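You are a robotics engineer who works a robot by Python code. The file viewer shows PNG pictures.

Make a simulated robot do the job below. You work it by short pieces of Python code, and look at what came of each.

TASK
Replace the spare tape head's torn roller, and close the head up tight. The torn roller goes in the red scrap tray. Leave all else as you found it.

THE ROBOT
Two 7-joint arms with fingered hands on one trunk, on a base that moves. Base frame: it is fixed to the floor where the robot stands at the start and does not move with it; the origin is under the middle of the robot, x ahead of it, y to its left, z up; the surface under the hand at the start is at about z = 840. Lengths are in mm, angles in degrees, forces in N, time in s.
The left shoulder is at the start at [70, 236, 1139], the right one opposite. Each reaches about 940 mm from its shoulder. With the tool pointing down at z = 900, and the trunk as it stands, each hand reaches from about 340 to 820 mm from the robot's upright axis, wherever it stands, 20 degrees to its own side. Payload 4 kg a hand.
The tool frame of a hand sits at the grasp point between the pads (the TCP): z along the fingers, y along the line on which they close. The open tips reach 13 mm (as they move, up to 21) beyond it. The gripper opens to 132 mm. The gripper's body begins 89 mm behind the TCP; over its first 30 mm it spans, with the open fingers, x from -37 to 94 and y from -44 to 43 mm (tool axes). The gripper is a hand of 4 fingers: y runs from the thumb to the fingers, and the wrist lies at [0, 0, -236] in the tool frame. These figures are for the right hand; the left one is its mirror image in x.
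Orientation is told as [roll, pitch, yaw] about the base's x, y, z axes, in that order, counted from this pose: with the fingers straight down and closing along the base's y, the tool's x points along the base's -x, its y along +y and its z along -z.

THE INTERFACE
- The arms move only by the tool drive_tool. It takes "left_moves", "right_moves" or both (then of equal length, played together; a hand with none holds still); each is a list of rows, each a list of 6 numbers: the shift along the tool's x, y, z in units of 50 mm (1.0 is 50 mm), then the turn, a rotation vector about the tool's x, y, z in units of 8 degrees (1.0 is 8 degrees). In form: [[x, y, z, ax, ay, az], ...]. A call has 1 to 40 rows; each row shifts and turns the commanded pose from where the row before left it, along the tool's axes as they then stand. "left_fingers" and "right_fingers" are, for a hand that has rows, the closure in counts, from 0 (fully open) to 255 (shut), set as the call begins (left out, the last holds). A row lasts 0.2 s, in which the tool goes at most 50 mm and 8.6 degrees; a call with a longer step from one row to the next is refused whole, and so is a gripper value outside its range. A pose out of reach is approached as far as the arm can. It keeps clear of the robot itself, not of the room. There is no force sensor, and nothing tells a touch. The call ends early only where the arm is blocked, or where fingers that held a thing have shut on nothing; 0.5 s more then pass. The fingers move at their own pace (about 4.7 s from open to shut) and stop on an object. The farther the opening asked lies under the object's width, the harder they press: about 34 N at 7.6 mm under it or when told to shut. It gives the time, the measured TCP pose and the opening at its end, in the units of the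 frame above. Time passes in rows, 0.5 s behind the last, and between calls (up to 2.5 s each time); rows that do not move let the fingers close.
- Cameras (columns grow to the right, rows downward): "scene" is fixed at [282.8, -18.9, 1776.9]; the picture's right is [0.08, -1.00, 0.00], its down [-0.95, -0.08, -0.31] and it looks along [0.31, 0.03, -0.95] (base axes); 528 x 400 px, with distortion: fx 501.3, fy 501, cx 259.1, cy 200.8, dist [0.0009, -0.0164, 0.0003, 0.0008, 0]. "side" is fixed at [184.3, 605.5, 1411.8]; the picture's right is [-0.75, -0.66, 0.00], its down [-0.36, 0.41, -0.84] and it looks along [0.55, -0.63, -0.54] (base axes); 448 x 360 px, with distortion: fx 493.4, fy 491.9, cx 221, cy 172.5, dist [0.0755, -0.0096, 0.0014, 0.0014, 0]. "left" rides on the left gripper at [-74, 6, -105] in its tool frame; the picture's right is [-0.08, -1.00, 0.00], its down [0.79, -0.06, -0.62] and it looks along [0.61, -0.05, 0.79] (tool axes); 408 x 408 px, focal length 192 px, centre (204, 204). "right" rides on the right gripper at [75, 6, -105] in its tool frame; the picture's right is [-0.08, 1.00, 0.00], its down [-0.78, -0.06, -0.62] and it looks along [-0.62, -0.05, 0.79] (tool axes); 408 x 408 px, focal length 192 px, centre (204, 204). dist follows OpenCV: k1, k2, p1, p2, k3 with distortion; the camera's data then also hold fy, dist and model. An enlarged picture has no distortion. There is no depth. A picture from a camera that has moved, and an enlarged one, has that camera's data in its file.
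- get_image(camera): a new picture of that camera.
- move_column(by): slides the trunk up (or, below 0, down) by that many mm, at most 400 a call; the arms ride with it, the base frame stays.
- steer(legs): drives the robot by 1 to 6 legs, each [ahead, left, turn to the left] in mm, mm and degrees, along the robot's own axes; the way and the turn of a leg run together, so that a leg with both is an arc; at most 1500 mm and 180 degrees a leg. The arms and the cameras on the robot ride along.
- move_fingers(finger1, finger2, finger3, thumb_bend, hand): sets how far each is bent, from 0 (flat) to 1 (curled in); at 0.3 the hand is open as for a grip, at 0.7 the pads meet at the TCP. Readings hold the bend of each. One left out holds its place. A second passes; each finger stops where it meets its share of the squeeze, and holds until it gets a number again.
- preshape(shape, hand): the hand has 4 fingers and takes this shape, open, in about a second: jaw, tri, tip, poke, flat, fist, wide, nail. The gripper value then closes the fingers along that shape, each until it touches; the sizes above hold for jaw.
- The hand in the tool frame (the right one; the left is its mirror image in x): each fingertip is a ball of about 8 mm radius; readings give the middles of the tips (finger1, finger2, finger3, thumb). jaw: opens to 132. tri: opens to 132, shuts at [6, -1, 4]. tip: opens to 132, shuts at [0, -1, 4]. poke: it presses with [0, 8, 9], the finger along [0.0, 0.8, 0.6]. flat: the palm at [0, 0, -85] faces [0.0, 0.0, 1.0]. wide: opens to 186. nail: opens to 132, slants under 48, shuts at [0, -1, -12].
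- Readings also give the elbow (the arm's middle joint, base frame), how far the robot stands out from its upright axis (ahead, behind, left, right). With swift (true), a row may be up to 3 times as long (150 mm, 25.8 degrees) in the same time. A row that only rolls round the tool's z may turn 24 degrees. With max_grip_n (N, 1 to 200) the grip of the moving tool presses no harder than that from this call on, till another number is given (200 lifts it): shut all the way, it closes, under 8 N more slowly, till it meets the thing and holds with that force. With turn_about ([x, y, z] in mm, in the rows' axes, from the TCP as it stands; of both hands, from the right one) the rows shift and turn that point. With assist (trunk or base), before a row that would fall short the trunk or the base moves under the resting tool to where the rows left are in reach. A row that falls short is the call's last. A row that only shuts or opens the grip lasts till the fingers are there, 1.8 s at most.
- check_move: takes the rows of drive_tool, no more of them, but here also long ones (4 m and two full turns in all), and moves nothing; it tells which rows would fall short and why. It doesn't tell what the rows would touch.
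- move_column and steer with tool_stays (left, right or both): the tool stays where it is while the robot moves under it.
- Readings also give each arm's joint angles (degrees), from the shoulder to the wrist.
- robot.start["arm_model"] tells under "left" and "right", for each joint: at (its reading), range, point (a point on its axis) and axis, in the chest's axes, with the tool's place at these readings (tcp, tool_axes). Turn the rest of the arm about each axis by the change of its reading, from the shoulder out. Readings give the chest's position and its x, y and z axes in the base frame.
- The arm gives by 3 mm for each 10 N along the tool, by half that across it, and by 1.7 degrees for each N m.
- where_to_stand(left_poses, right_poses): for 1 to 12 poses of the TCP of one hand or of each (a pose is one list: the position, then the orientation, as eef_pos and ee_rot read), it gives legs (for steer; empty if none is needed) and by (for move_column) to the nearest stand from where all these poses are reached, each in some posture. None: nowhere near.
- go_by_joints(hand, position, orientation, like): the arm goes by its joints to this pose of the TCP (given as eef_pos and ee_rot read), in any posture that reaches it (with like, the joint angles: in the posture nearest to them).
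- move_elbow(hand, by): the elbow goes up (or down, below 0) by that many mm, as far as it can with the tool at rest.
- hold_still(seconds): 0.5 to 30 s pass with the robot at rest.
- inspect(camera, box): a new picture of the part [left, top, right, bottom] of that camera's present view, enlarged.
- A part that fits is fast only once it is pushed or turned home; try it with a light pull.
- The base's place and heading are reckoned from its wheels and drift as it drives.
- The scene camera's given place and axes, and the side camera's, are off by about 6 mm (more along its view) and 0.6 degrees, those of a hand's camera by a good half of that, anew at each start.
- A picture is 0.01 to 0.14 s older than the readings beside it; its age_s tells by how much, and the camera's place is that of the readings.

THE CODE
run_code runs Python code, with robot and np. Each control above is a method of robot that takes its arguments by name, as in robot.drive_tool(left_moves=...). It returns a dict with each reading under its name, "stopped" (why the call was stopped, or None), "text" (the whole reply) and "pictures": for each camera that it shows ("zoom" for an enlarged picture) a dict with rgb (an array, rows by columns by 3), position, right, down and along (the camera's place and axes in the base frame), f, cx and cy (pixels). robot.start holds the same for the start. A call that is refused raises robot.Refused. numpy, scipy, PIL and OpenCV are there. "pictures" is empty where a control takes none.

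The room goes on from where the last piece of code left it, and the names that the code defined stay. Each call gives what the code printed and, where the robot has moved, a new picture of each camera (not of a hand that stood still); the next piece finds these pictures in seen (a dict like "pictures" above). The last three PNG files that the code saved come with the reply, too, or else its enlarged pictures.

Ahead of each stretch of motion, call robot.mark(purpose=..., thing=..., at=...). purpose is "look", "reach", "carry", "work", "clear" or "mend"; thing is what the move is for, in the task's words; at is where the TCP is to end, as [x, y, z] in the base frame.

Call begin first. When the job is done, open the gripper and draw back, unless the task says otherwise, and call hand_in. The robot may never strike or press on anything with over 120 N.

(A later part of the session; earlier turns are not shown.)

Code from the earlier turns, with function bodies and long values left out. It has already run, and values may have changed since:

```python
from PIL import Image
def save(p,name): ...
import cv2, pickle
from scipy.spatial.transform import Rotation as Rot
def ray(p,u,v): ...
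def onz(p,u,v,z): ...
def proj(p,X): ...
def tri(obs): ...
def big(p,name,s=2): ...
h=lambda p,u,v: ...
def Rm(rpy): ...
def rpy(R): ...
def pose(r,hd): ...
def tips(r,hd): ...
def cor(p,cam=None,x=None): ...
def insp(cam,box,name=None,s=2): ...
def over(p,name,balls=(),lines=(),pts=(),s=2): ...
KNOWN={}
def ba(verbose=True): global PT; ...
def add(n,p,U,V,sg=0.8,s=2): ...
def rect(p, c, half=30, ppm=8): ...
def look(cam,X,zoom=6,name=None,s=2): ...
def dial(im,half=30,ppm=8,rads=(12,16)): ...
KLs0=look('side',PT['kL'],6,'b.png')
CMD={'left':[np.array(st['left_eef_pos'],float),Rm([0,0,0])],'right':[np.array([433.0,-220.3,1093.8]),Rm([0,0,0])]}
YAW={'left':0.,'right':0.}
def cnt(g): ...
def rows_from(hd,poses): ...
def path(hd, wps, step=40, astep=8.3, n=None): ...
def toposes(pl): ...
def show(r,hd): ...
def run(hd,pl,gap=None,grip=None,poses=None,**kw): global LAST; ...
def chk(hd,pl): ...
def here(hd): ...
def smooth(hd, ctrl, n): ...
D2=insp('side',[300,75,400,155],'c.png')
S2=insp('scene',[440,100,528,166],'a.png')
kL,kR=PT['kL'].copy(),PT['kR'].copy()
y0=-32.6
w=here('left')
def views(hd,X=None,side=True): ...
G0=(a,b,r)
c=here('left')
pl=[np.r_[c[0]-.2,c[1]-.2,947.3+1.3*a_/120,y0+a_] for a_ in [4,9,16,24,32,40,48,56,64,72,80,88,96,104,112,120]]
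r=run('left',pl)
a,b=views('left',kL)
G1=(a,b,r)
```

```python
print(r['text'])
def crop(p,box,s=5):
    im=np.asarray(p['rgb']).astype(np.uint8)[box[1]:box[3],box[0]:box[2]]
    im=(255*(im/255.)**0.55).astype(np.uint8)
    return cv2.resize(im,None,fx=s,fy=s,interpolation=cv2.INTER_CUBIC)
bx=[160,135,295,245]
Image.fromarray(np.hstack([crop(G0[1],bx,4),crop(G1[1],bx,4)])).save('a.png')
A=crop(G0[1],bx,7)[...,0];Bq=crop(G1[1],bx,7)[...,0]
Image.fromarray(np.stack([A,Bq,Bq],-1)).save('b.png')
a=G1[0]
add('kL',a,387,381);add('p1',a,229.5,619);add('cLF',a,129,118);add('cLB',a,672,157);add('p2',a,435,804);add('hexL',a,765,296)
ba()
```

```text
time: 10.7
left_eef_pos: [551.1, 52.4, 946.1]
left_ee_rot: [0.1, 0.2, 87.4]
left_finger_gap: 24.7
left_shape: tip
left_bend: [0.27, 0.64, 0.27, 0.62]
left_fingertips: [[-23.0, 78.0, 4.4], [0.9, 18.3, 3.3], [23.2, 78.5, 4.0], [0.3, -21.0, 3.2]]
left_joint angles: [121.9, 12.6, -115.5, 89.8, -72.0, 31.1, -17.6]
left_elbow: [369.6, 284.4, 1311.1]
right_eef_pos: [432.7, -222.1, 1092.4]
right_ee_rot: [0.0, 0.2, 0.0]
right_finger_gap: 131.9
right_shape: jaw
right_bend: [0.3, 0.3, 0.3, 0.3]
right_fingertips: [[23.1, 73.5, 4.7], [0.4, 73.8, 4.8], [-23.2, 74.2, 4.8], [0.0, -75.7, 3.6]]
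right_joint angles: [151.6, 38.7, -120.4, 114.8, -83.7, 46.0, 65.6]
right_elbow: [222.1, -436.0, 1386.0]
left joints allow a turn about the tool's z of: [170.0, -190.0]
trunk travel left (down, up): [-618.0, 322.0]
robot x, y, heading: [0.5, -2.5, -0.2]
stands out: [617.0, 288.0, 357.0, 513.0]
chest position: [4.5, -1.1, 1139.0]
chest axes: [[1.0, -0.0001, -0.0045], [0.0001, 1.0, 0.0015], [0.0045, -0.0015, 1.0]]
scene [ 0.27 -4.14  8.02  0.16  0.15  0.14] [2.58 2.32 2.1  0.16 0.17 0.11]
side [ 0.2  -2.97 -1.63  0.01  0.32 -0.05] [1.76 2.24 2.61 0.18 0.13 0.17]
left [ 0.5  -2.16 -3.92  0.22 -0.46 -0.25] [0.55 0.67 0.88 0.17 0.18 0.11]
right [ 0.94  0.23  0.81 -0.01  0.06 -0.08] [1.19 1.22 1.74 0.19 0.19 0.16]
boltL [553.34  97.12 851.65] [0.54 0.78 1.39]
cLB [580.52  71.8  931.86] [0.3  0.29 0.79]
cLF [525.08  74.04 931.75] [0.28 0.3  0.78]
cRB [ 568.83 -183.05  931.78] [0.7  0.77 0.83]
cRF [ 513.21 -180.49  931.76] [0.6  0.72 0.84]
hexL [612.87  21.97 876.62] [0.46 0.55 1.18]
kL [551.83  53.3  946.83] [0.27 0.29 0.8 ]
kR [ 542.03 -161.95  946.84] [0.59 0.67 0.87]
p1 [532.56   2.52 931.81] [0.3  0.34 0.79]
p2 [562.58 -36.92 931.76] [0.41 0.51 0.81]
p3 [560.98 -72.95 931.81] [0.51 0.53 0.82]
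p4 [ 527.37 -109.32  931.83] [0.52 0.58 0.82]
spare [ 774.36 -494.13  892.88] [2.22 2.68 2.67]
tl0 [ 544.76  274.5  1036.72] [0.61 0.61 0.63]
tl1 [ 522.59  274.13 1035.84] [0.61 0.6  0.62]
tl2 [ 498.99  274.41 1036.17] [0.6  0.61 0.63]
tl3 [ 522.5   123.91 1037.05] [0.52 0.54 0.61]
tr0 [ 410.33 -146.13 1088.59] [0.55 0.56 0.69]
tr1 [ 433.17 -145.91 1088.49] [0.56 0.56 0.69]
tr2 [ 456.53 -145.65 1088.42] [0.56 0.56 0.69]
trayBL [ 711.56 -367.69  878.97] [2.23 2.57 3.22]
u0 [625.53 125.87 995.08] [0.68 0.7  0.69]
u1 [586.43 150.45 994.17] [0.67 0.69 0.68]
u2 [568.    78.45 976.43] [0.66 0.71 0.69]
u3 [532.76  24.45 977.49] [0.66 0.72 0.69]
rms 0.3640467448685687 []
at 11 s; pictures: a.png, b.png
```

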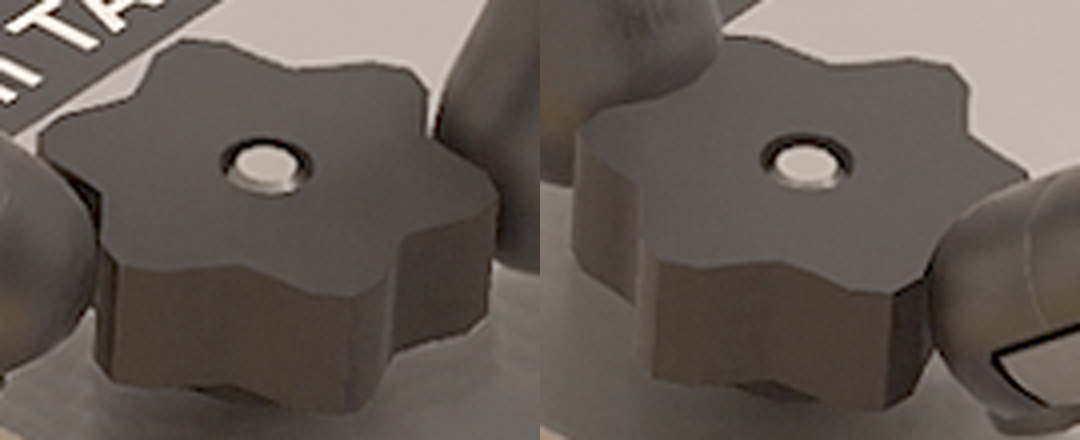

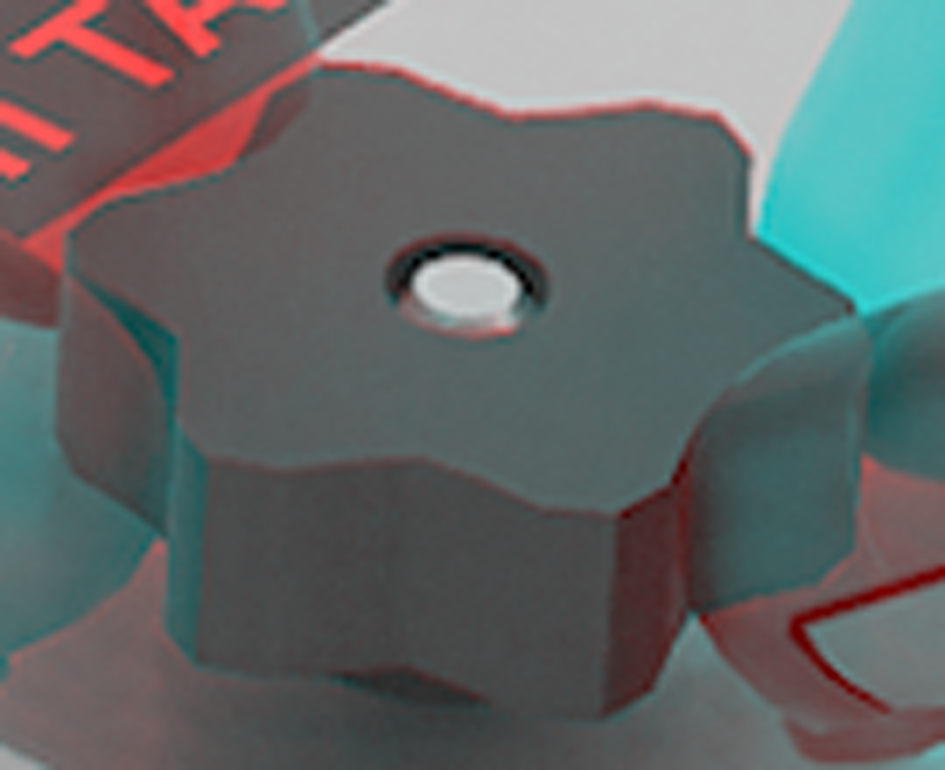

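```python
kL,kR=PT['kL'].copy(),PT['kR'].copy()
def roll(hd,to,step=15):
    c=here(hd); n=max(1,int(np.ceil(abs(to-c[3])/step-1e-9)))
    return [np.r_[c[:3],c[3]+(to-c[3])*(i+1)/n] for i in range(n)]
r=run('left',roll('left',y0+300,15)); a,b=views('left',kL); G2=(a,b,r)
```

```text
t 13.4 stop None left [551.7  55.5 945.7] [0.2, 0.1, -92.3] err [-0.39  1.53 -2.9 ] [ 0.09 -0.2   0.3 ] gap 24.4
  tips [[-23.0, 78.0, 4.4], [0.9, 18.3, 3.3], [23.2, 78.5, 4.0], [0.3, -21.0, 3.2]] J [121.3, 12.9, -114.9, 89.8, -73.0, 30.1, 162.4]
at 13 s; pictures: scene, left, side, a.png, b.png
```

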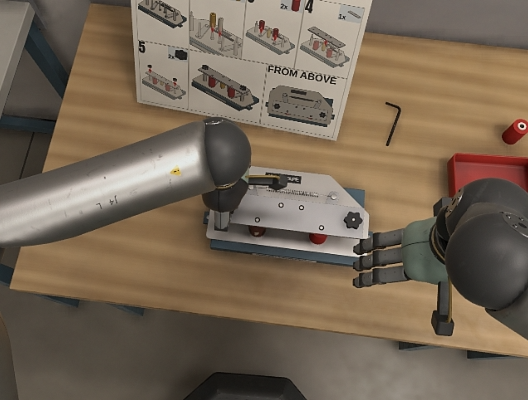

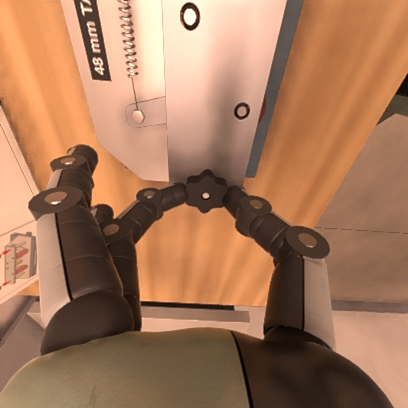

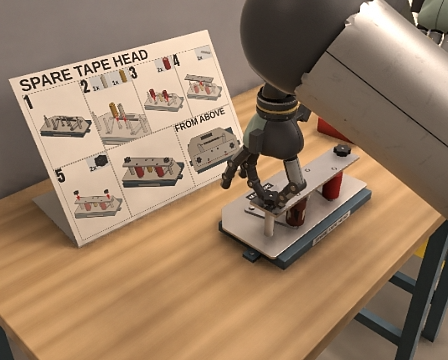

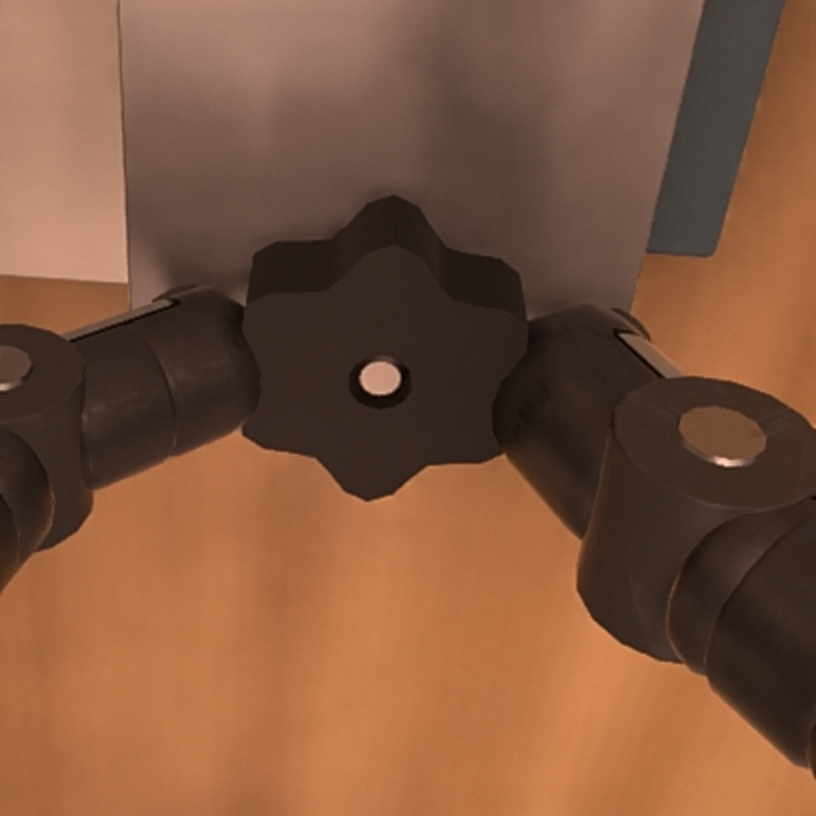

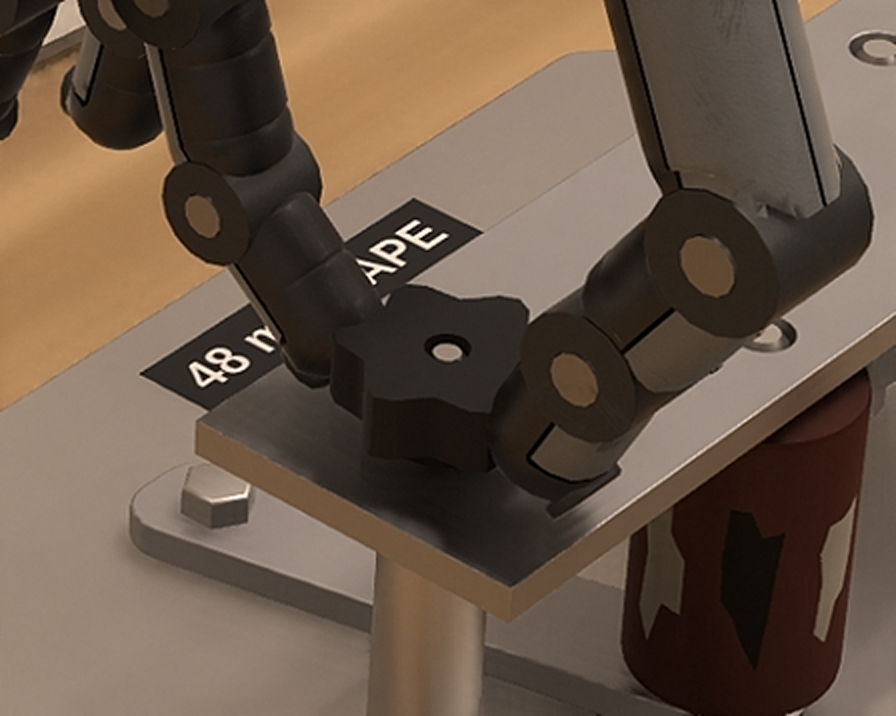

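```python
TURN={'left':300,'right':0}
def regrip(hd,c,z,yaw,open_=41):
    run(hd,[here(hd)],gap=open_)
    pl=roll(hd,yaw+np.sign(YAW[hd]-yaw)*6,23.5)+[np.r_[c[:2],z,yaw]]
    run(hd,pl)
    return run(hd,[here(hd)],gap=14)
def unscrew(hd,c,ya,span=300,z0=947.6,step=18):
    z=z0+TURN[hd]/360
    regrip(hd,c,z,ya)
    w=np.r_[c[:2],z+1.5,ya+7]; n=int(np.ceil((span-7)/step))
    r=run(hd,[w]+[np.r_[w[:3],ya+7+(span-7)*(i+1)/n] for i in range(n)]); TURN[hd]+=span
    return r
r=unscrew('left',kL+[0,0.3,0],y0); a,b=views('left',kL); G3=(a,b,r)
```

```text
t 15.1 stop None left [550.5  52.9 948.2] [0.0, 0.1, -92.6] err [-1.59 -1.07 -0.4 ] [ 0.1 -0.   0. ] gap 40.3
  tips [[-22.9, 98.9, -9.3], [-0.5, 29.3, 6.6], [22.8, 99.2, -9.7], [-0.7, -30.2, 3.0]] J [121.3, 12.7, -114.8, 89.6, -73.0, 30.4, 162.2]
t 18.4 stop None left [551.5  54.3 949.2] [0.2, 0.1, -32.6] err [-0.33  0.7   0.77] [ 0.22 -0.02 -0.  ] gap 40.3
  tips [[-23.2, 103.6, -11.9], [0.2, 27.4, 6.2], [23.2, 102.6, -11.4], [-0.7, -30.2, 3.0]] J [130.3, 8.4, -128.4, 92.5, -57.2, 38.2, -130.9]
t 19.7 stop None left [550.8  55.4 946.8] [0.4, 0.5, -32.4] err [-1.03  1.8  -1.63] [0.61 0.21 0.2 ] gap 26.0
  tips [[-22.6, 90.7, -4.2], [-0.3, 18.9, 5.0], [23.4, 90.8, -3.4], [0.7, -20.7, 2.1]] J [130.2, 8.4, -128.5, 92.7, -57.2, 38.2, -130.7]
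t 23.8 stop None left [553.   56.  948.6] [0.2, 0.2, -92.5] err [ 1.17  2.4  -1.33] [ 0.19 -0.21  0.1 ] gap 26.0
  tips [[-22.8, 76.8, 2.9], [-0.3, 18.9, 5.0], [22.8, 76.8, 2.3], [0.7, -20.7, 2.1]] J [122.7, 12.5, -116.5, 90.1, -71.4, 31.3, 162.8]
at 24 s; pictures: scene, side, a.png, b.png
```

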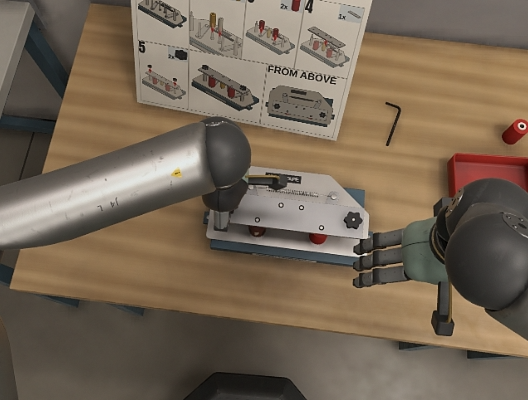

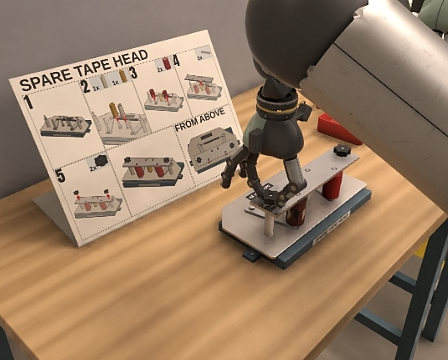

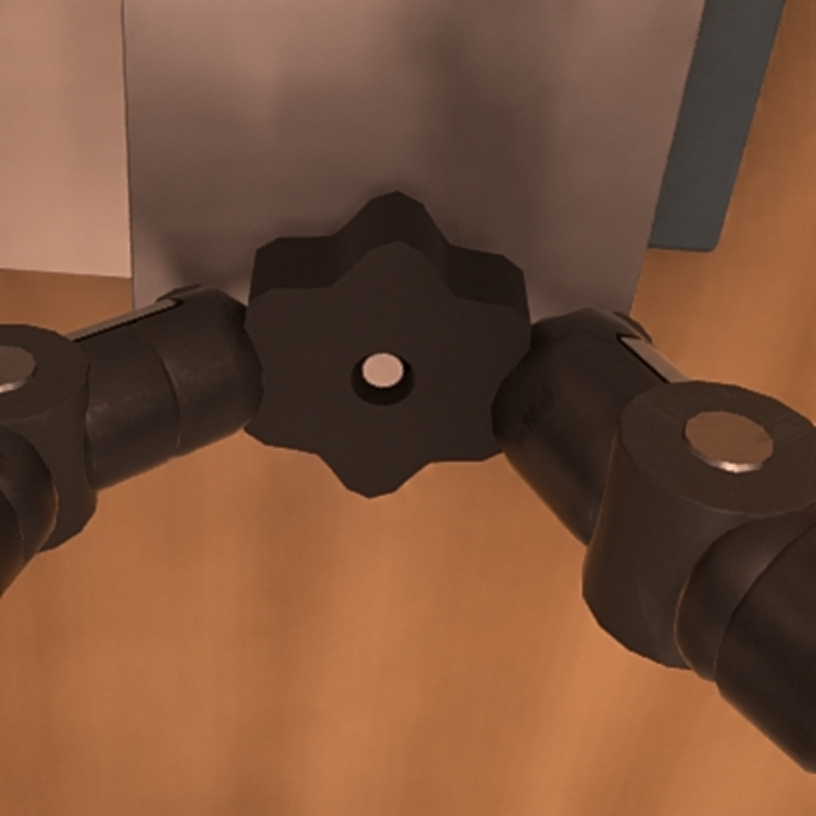

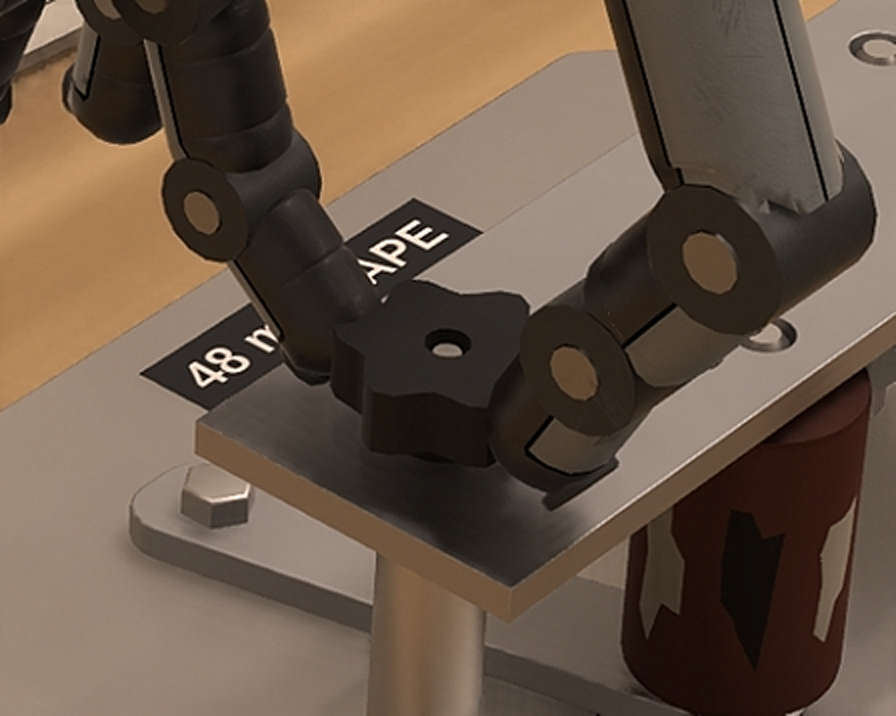

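```python
def edge_h(p,ref,cols=(208,256),rows=(110,165)):
    out=[]
    for im in (p,ref):
        g=np.asarray(im['rgb'])[rows[0]:rows[1],cols[0]:cols[1],0].astype(float)
        e=[]
        for c in g.T[28:]:
            c=c[::-1]; th=(c[:4].mean()+c.max())/2; i=np.argmax(c>th); e.append(i-1+(th-c[i-1])/(c[i]-c[i-1]))
        out.append(np.array(e))
    q=cor(p); ppm=np.linalg.norm(proj(q,kL+[0,0,1])-proj(q,kL))
    return float(np.median(out[0]-out[1])/ppm)
print([round(edge_h(g,KLs0),2) for g in (G2[1],G3[1])])
r=unscrew('left',kL+[0,0.3,0],y0); a,b=views('left',kL); G4=(a,b,r)
print(TURN,edge_h(b,KLs0))
```

```text
[0.82, 1.59]
t 25.4 stop None left [549.8  52.  949. ] [0.0, 0.1, -92.7] err [-2.03 -1.6  -0.93] [ 0.1 -0.  -0.1] gap 41.9
  tips [[-23.6, 102.4, -12.5], [-0.3, 28.8, 4.4], [23.5, 100.9, -10.8], [0.1, -28.9, 4.0]] J [122.8, 12.2, -116.4, 89.9, -71.5, 31.7, 162.7]
t 28.8 stop None left [550.6  54.8 951.2] [0.2, 0.1, -32.9] err [-1.23  1.2   1.93] [ 0.22 -0.02 -0.3 ] gap 41.9
  tips [[-23.6, 102.4, -12.5], [-0.3, 28.8, 4.4], [22.7, 102.2, -12.3], [0.1, -28.9, 4.0]] J [130.9, 8.2, -129.1, 92.8, -56.2, 38.6, -130.7]
t 30.1 stop None left [549.9  54.7 949.5] [0.2, 0.3, -32.7] err [-1.93  1.1   0.23] [ 0.33  0.14 -0.1 ] gap 26.3
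  tips [[-22.8, 93.2, -3.8], [0.8, 18.9, 3.5], [23.3, 92.3, -3.6], [0.6, -19.9, 3.0]] J [130.8, 8.2, -129.1, 93.0, -56.2, 38.6, -130.6]
t 34.2 stop None left [552.3  57.  950.5] [0.3, 0.0, -92.5] err [ 0.47  3.4  -0.27] [-0.01 -0.3   0.1 ] gap 25.8
  tips [[-22.9, 88.0, 0.3], [0.8, 18.9, 3.5], [23.1, 82.2, 2.3], [0.6, -19.9, 3.0]] J [120.9, 13.4, -113.5, 89.7, -74.4, 29.6, 161.6]
{'left': 900, 'right': 0} 2.4110244578301967
at 34 s; pictures: scene, side, a.png, b.png
```

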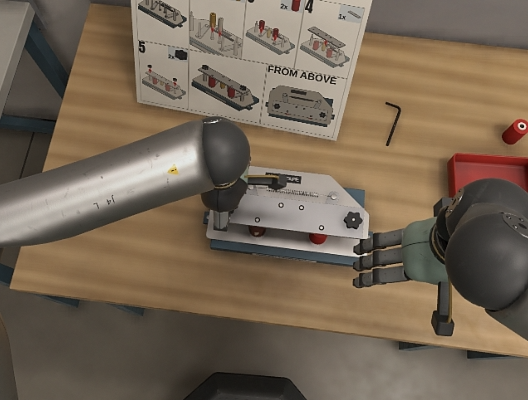

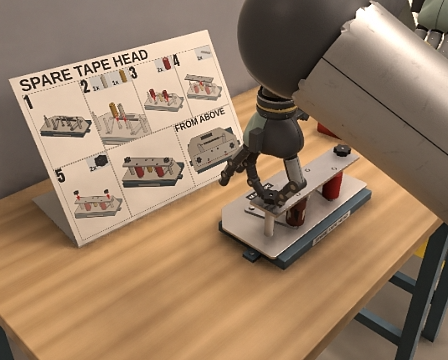

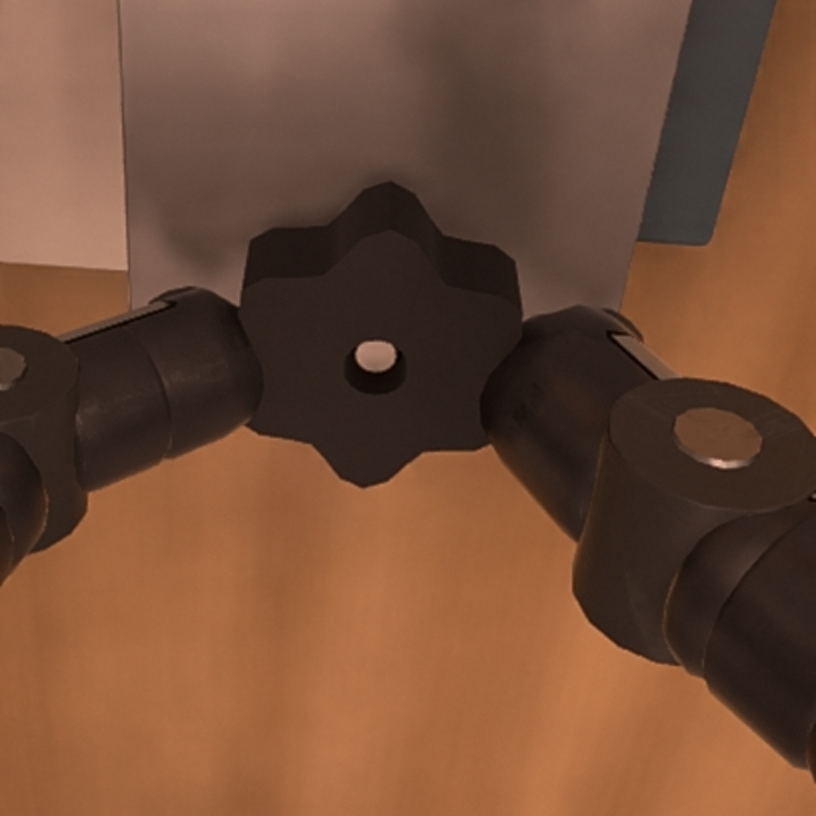

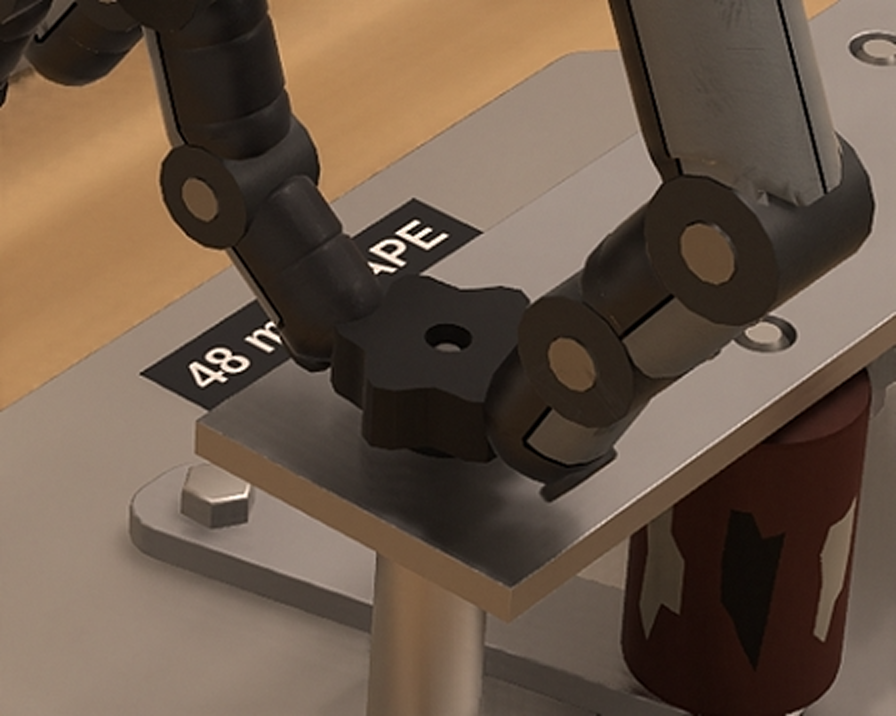

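```python
def regrip(hd,c,z,yaw,open_=41):
    run(hd,[here(hd)],gap=open_)
    tgt=np.r_[c[:2],z]
    h0=here(hd); s=np.sign(h0[3]-yaw); n=int(np.ceil((abs(h0[3]-yaw)-12)/23.5))
    pl=[np.r_[tgt,h0[3]-s*7]]+[np.r_[tgt,h0[3]-s*(7+(abs(h0[3]-yaw)-12)*(i+1)/n)] for i in range(n)]+[np.r_[tgt,yaw]]
    r=run(hd,pl)
    e=pose(r,hd)[0]-tgt; e=np.where(np.abs(e)>0.6,e*0.8,0)
    w=np.r_[tgt-e,yaw]
    return run(hd,[w,w,w],gap=14)
def unscrew(hd,c,ya,span=300,z0=946.8,step=18,pull=3.0):
    z=z0+TURN[hd]/360
    regrip(hd,c,z,ya)
    w=np.r_[c[:2],z+pull,ya+7]; n=int(np.ceil((span-7)/step))
    r=run(hd,[w]+[np.r_[w[:3],ya+7+(span-7)*(i+1)/n] for i in range(n)]); TURN[hd]+=span
    return r
r=unscrew('left',kL,y0); a,b=views('left',kL); G5=(a,b,r)
print(TURN,edge_h(b,KLs0))
```

```text
t 35.8 stop None left [551.3  55.1 952.1] [0.2, -0.1, -92.5] err [-0.53  1.5   1.33] [-0.11 -0.2   0.1 ] gap 39.4
  tips [[-23.0, 102.2, -10.9], [-0.2, 28.0, 6.4], [22.9, 101.9, -11.6], [-0.2, -30.1, 4.6]] J [121.0, 13.3, -113.4, 89.4, -74.4, 29.9, 161.5]
t 39.3 stop None left [550.   55.  947.9] [0.3, 0.2, -32.7] err [-1.83  1.7  -1.4 ] [ 0.36  0.01 -0.1 ] gap 39.6
  tips [[-22.8, 102.4, -12.1], [-0.2, 28.0, 6.4], [22.9, 101.9, -11.6], [-0.2, -30.1, 4.6]] J [131.1, 8.0, -129.4, 92.8, -55.8, 38.9, -130.3]
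t 40.3 stop None left [554.7  51.6 949.5] [0.2, 0.3, -32.4] err [ 1.4  -0.35 -0.92] [0.33 0.15 0.2 ] gap 26.3
  tips [[-23.4, 97.0, -7.6], [0.1, 20.0, 4.7], [23.0, 97.1, -7.0], [-0.3, -19.9, 1.6]] J [131.0, 7.7, -129.4, 92.2, -55.8, 39.1, -130.2]
t 44.3 stop None left [552.   51.4 952.3] [-0.1, -0.3, -92.2] err [ 0.17 -1.9   0.  ] [-0.3   0.11  0.4 ] gap 25.0
  tips [[-23.0, 78.5, 4.2], [-0.4, 19.8, 4.7], [23.1, 77.2, 3.5], [0.4, -20.3, 2.4]] J [120.4, 13.3, -112.5, 89.1, -75.2, 29.6, 161.7]
{'left': 1200, 'right': 0} 3.2570955119591103
at 44 s; pictures: scene, left, side, a.png, b.png
```

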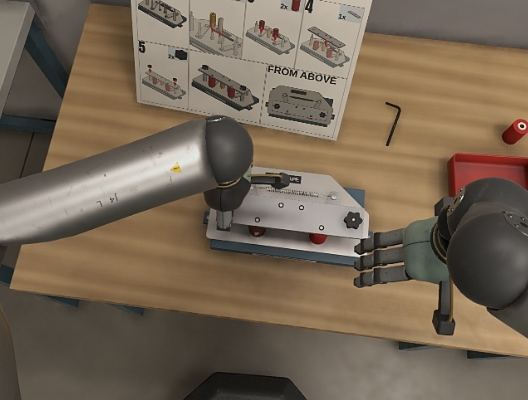

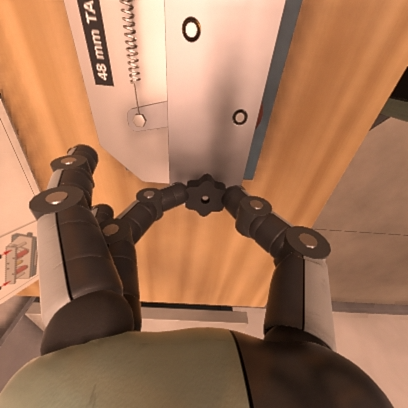

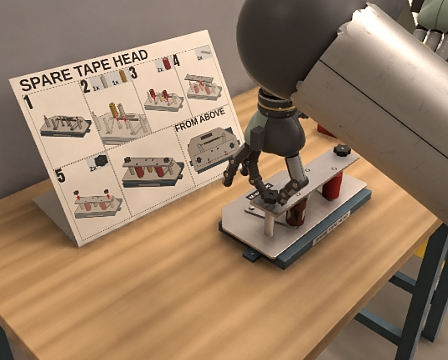

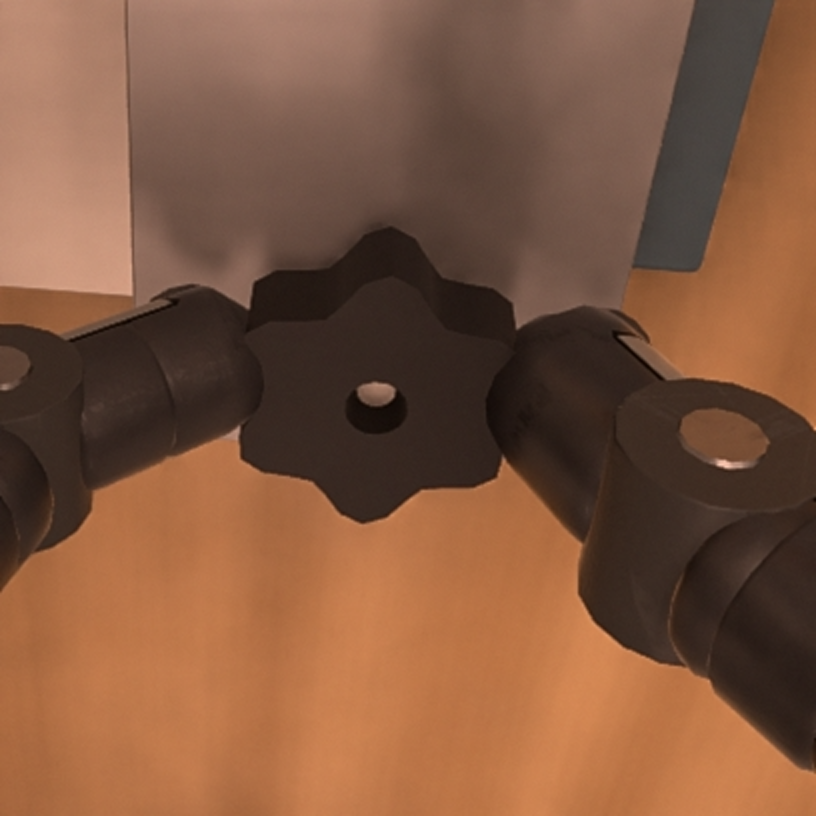

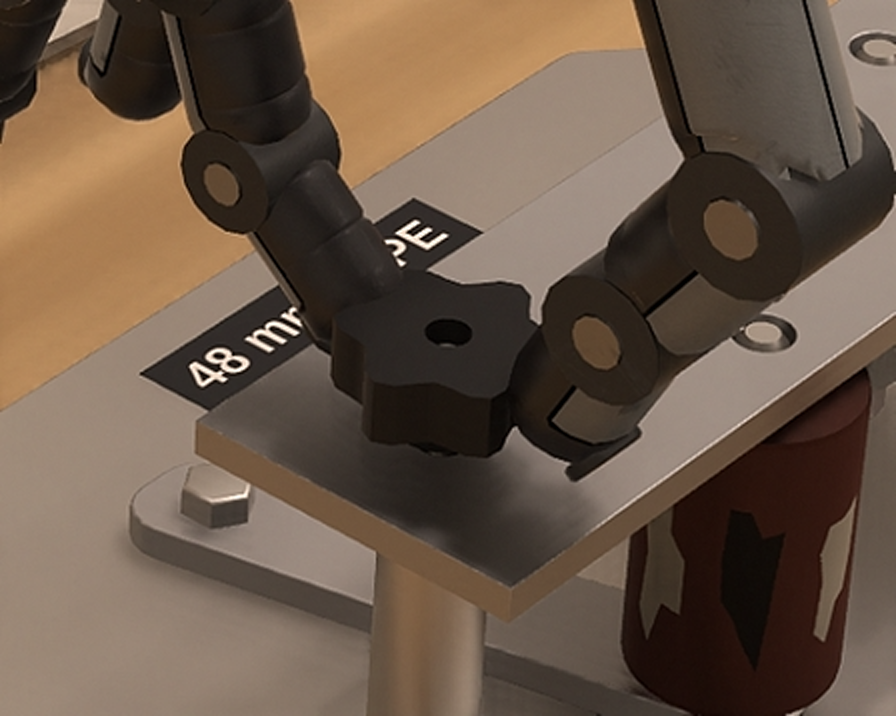

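```python
def regrip(hd,c,z,yaw,open_=41):
    run(hd,[here(hd)],gap=open_)
    tgt=np.r_[c[:2],z]
    h0=here(hd); s=np.sign(h0[3]-yaw); tot=abs(h0[3]-yaw); n=int(np.ceil((tot-7-12)/23.5))
    pl=[np.r_[tgt,h0[3]-s*7]]+[np.r_[tgt,h0[3]-s*(7+(tot-19)*(i+1)/n)] for i in range(n)]+[np.r_[tgt,yaw+s*3],np.r_[tgt,yaw]]
    r=run(hd,pl)
    return run(hd,[here(hd)],gap=14)
r=unscrew('left',kL,y0); a,b=views('left',kL); G6=(a,b,r)
print(TURN,edge_h(b,KLs0))
```

```text
t 46.0 stop None left [550.   54.2 953.4] [-0.1, 0.0, -92.3] err [-1.83  0.9   1.1 ] [0.  0.1 0.3] gap 40.3
  tips [[-22.8, 98.4, -7.7], [-0.5, 29.0, 5.0], [23.5, 100.1, -9.9], [0.7, -30.2, 4.3]] J [120.6, 13.3, -112.7, 88.9, -75.5, 30.0, 161.1]
t 49.5 stop None left [550.9  52.8 950.5] [-0.2, 0.1, -32.5] err [-0.93 -0.5   0.37] [-0.11  0.19  0.1 ] gap 40.2
  tips [[-23.1, 102.6, -11.7], [0.0, 28.9, 6.0], [23.3, 103.5, -12.3], [0.7, -30.2, 4.3]] J [130.9, 8.3, -129.0, 92.6, -56.3, 39.0, -130.5]
t 50.8 stop None left [549.1  55.2 950. ] [0.0, 0.4, -32.3] err [-2.73  1.9  -0.13] [0.21 0.34 0.3 ] gap 25.6
  tips [[-23.2, 92.3, -2.7], [-0.1, 19.9, 3.7], [22.8, 91.3, -2.5], [0.1, -20.6, 1.8]] J [130.9, 8.2, -129.0, 92.8, -56.3, 39.0, -130.3]
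t 54.8 stop None left [551.6  55.3 952.4] [0.0, 0.2, -92.0] err [-0.23  2.   -0.73] [ 0.2  -0.01  0.6 ] gap 25.0
  tips [[-23.4, 85.2, 1.4], [0.8, 19.1, 4.3], [22.9, 77.9, 3.7], [0.5, -20.5, 3.5]] J [121.8, 12.7, -114.5, 89.2, -73.8, 30.9, 162.2]
{'left': 1500, 'right': 0} 5.560247835801272
at 55 s; pictures: scene, left, side, a.png, b.png
```

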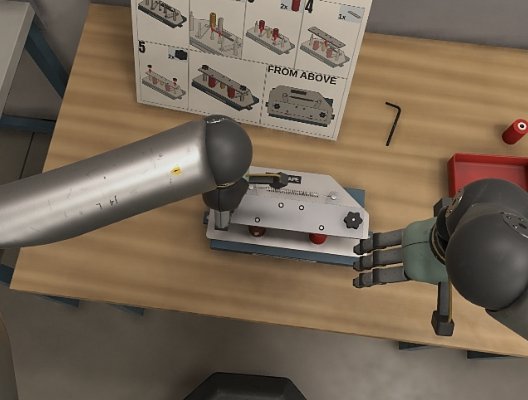

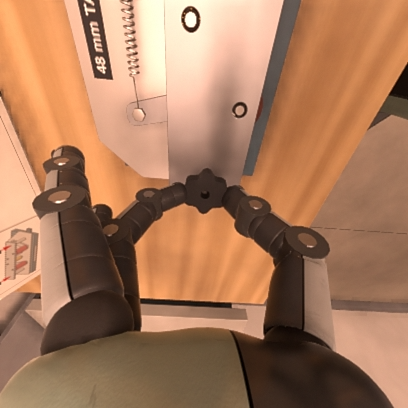

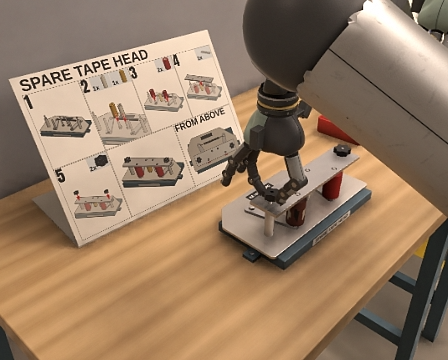

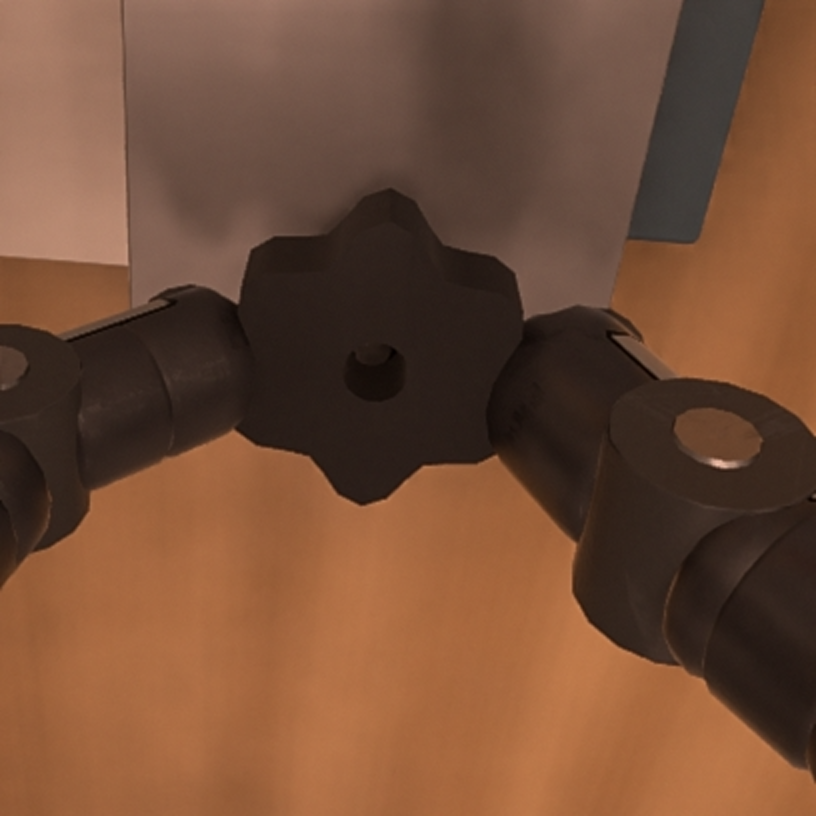

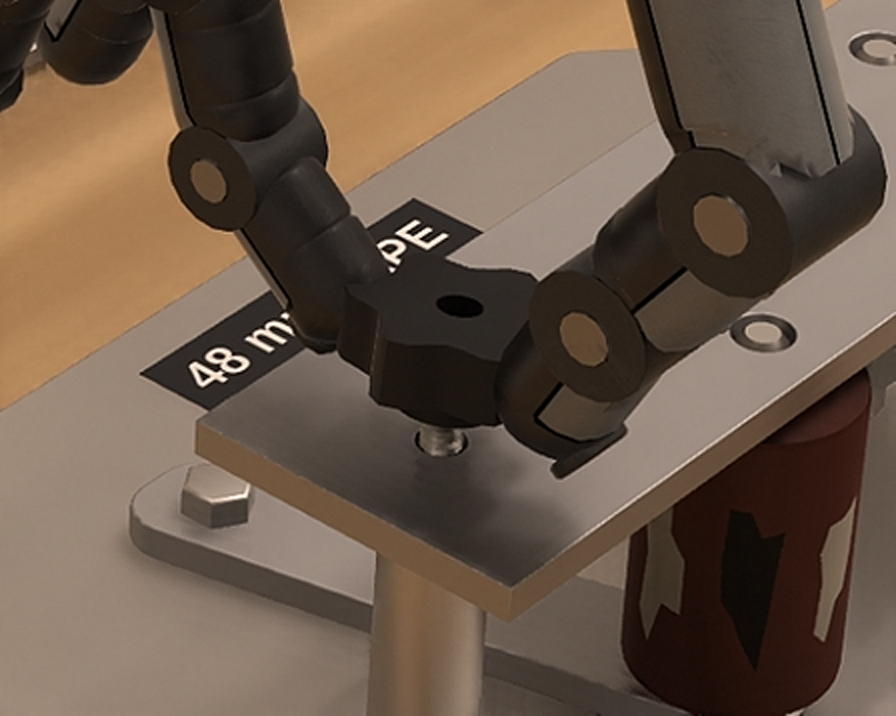

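```python
X,e=tri([h(cor(a),375,372),h(cor(b),459,306)]); print(X,e,X-kL)
print('tips mid',tips(r,'left')[[1,3]].mean(0))
def star(c,yaw,tilt=(0,0),dz=0):
    an=np.radians(np.arange(0,361,10)); rr=14.1-1.9*np.cos(6*an)
    P=np.stack([rr*np.cos(an+np.radians(yaw)),rr*np.sin(an+np.radians(yaw)),0*an+dz],1)
    return np.array(c)+P@Rot.from_rotvec(np.radians([tilt[0],tilt[1],0])).as_matrix().T
def circ(c,rad,tilt=(0,0),dz=0):
    an=np.radians(np.arange(0,361,10)); P=np.stack([rad*np.cos(an),rad*np.sin(an),0*an+dz],1)
    return np.array(c)+P@Rot.from_rotvec(np.radians([tilt[0],tilt[1],0])).as_matrix().T
def bright(p,g=0.55):
    q=dict(p); q['rgb']=(255*(np.asarray(p['rgb'])/255.)**g).astype(np.uint8); return q
T=(10,0)
Ls=[star(X,-2.6,T),star(X,-2.6,T,-9),circ(X,3.1,T),circ(X,8,T,-15)]
over(bright(a),'a.png',lines=Ls);over(bright(b),'b.png',lines=Ls)
```

```text
[550.83  51.17 953.48] [1.0, 1.0] [-1.01 -2.14  6.65]
tips mid [550.92  55.99 948.5 ]
at 55 s; pictures: a.png, b.png
```

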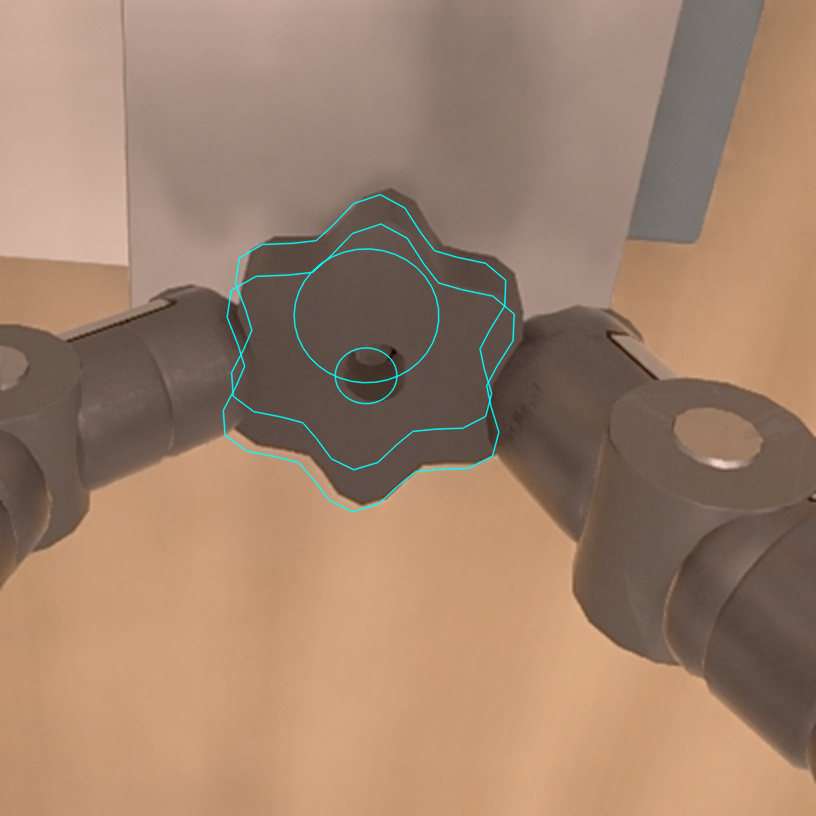

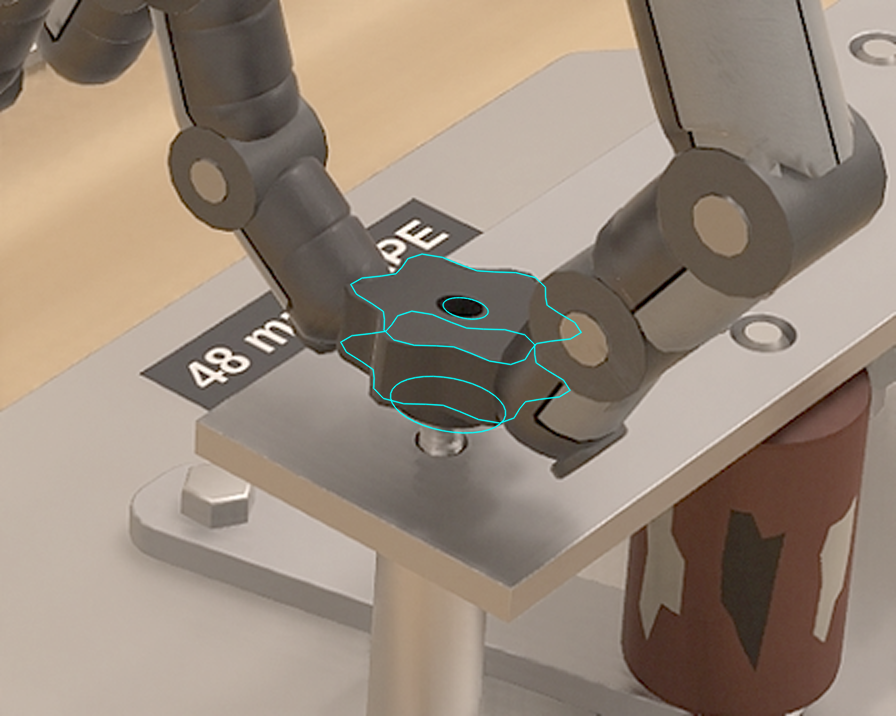

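```python
PARK={'left':np.array([540.,215.]),'right':np.array([480.,-320.])}
robot.mark(purpose='carry',thing='left star knob, to the bench beside the head',at=[540,215,856])
yy=YAW['left']
r=run('left',[[552,55.2,953.3,yy],[552,56.2,954.5,yy],[552,56.3,957,yy],[552,56.3,960,yy],[552,56.3,964,yy],[552,56.3,969,yy],[552,56.3,975,yy]])
a,b=views('left',kL+[0,0,15])
```

```text
t 56.5 stop None left [551.4  55.5 975.3] [-0.2, 0.2, -92.5] err [-0.6 -0.8  0.3] [0.21 0.19 0.1 ] gap 25.0
  tips [[-23.4, 85.2, 1.4], [0.8, 19.1, 4.3], [22.9, 77.9, 3.7], [0.5, -20.5, 3.5]] J [123.5, 12.8, -113.8, 88.3, -75.6, 33.0, 160.3]
at 57 s; pictures: scene, left, side, a.png, b.png
```

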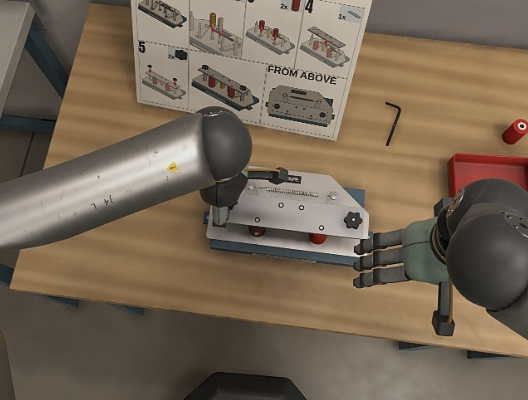

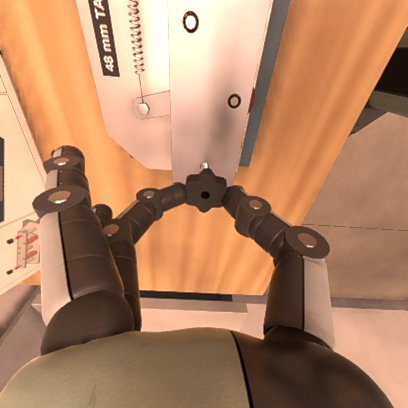

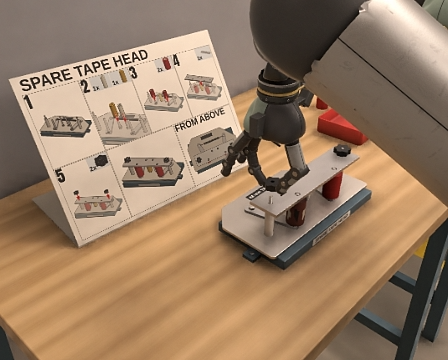

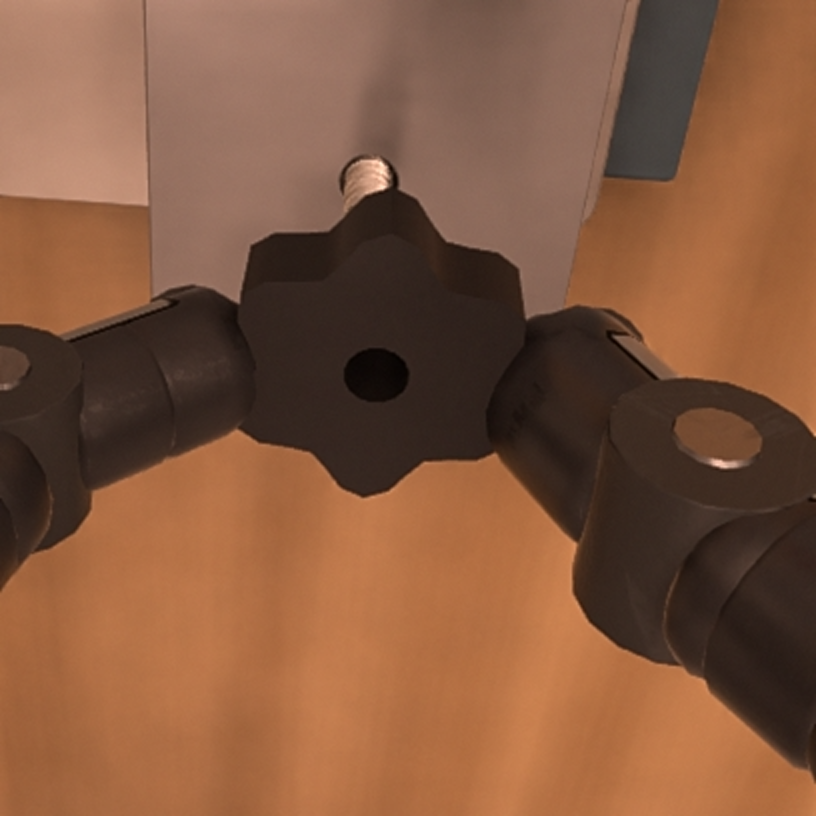

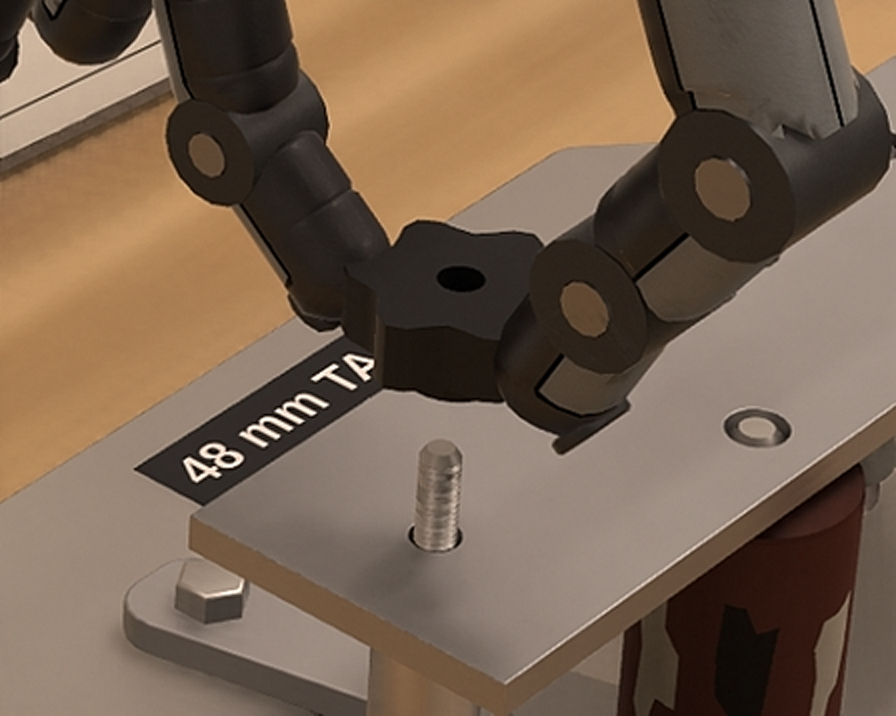

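```python
X,e=tri([h(cor(a),376.5,375),h(cor(b),461,279)]); p,R=pose(r,'left'); print(X,e,R.T@(X-p))
add('kL',b,441,447)
pl=smooth('left',[[550,110,1010,yy],[540,215,1000,yy],[540,215,930,yy],[540,215,866,yy]],13)
chk('left',pl)
r=run('left',pl); a,b=views('left',np.array([540,215,855]))
```

```text
[550.37  52.99 974.96] [0.5, 0.5] [-2.55 -0.92  0.33]
every row is in reach
left fingertips at the last pose, as now bent (base frame): [[622.0, 189.0, 865.0], [557.0, 215.0, 862.0], [617.0, 235.0, 862.0], [518.0, 216.0, 863.0]]
t 59.6 stop None left [535.7 214.6 864.1] [-0.2, 0.2, -92.5] err [-4.3 -0.4 -1.9] [0.21 0.19 0.1 ] gap 25.0
  tips [[-23.4, 85.2, 1.4], [0.8, 19.1, 4.3], [22.9, 77.9, 3.7], [0.5, -20.5, 3.5]] J [119.4, 34.2, -126.0, 103.1, -66.8, 19.2, 152.7]
at 60 s; pictures: scene, left, side, a.png, b.png
```

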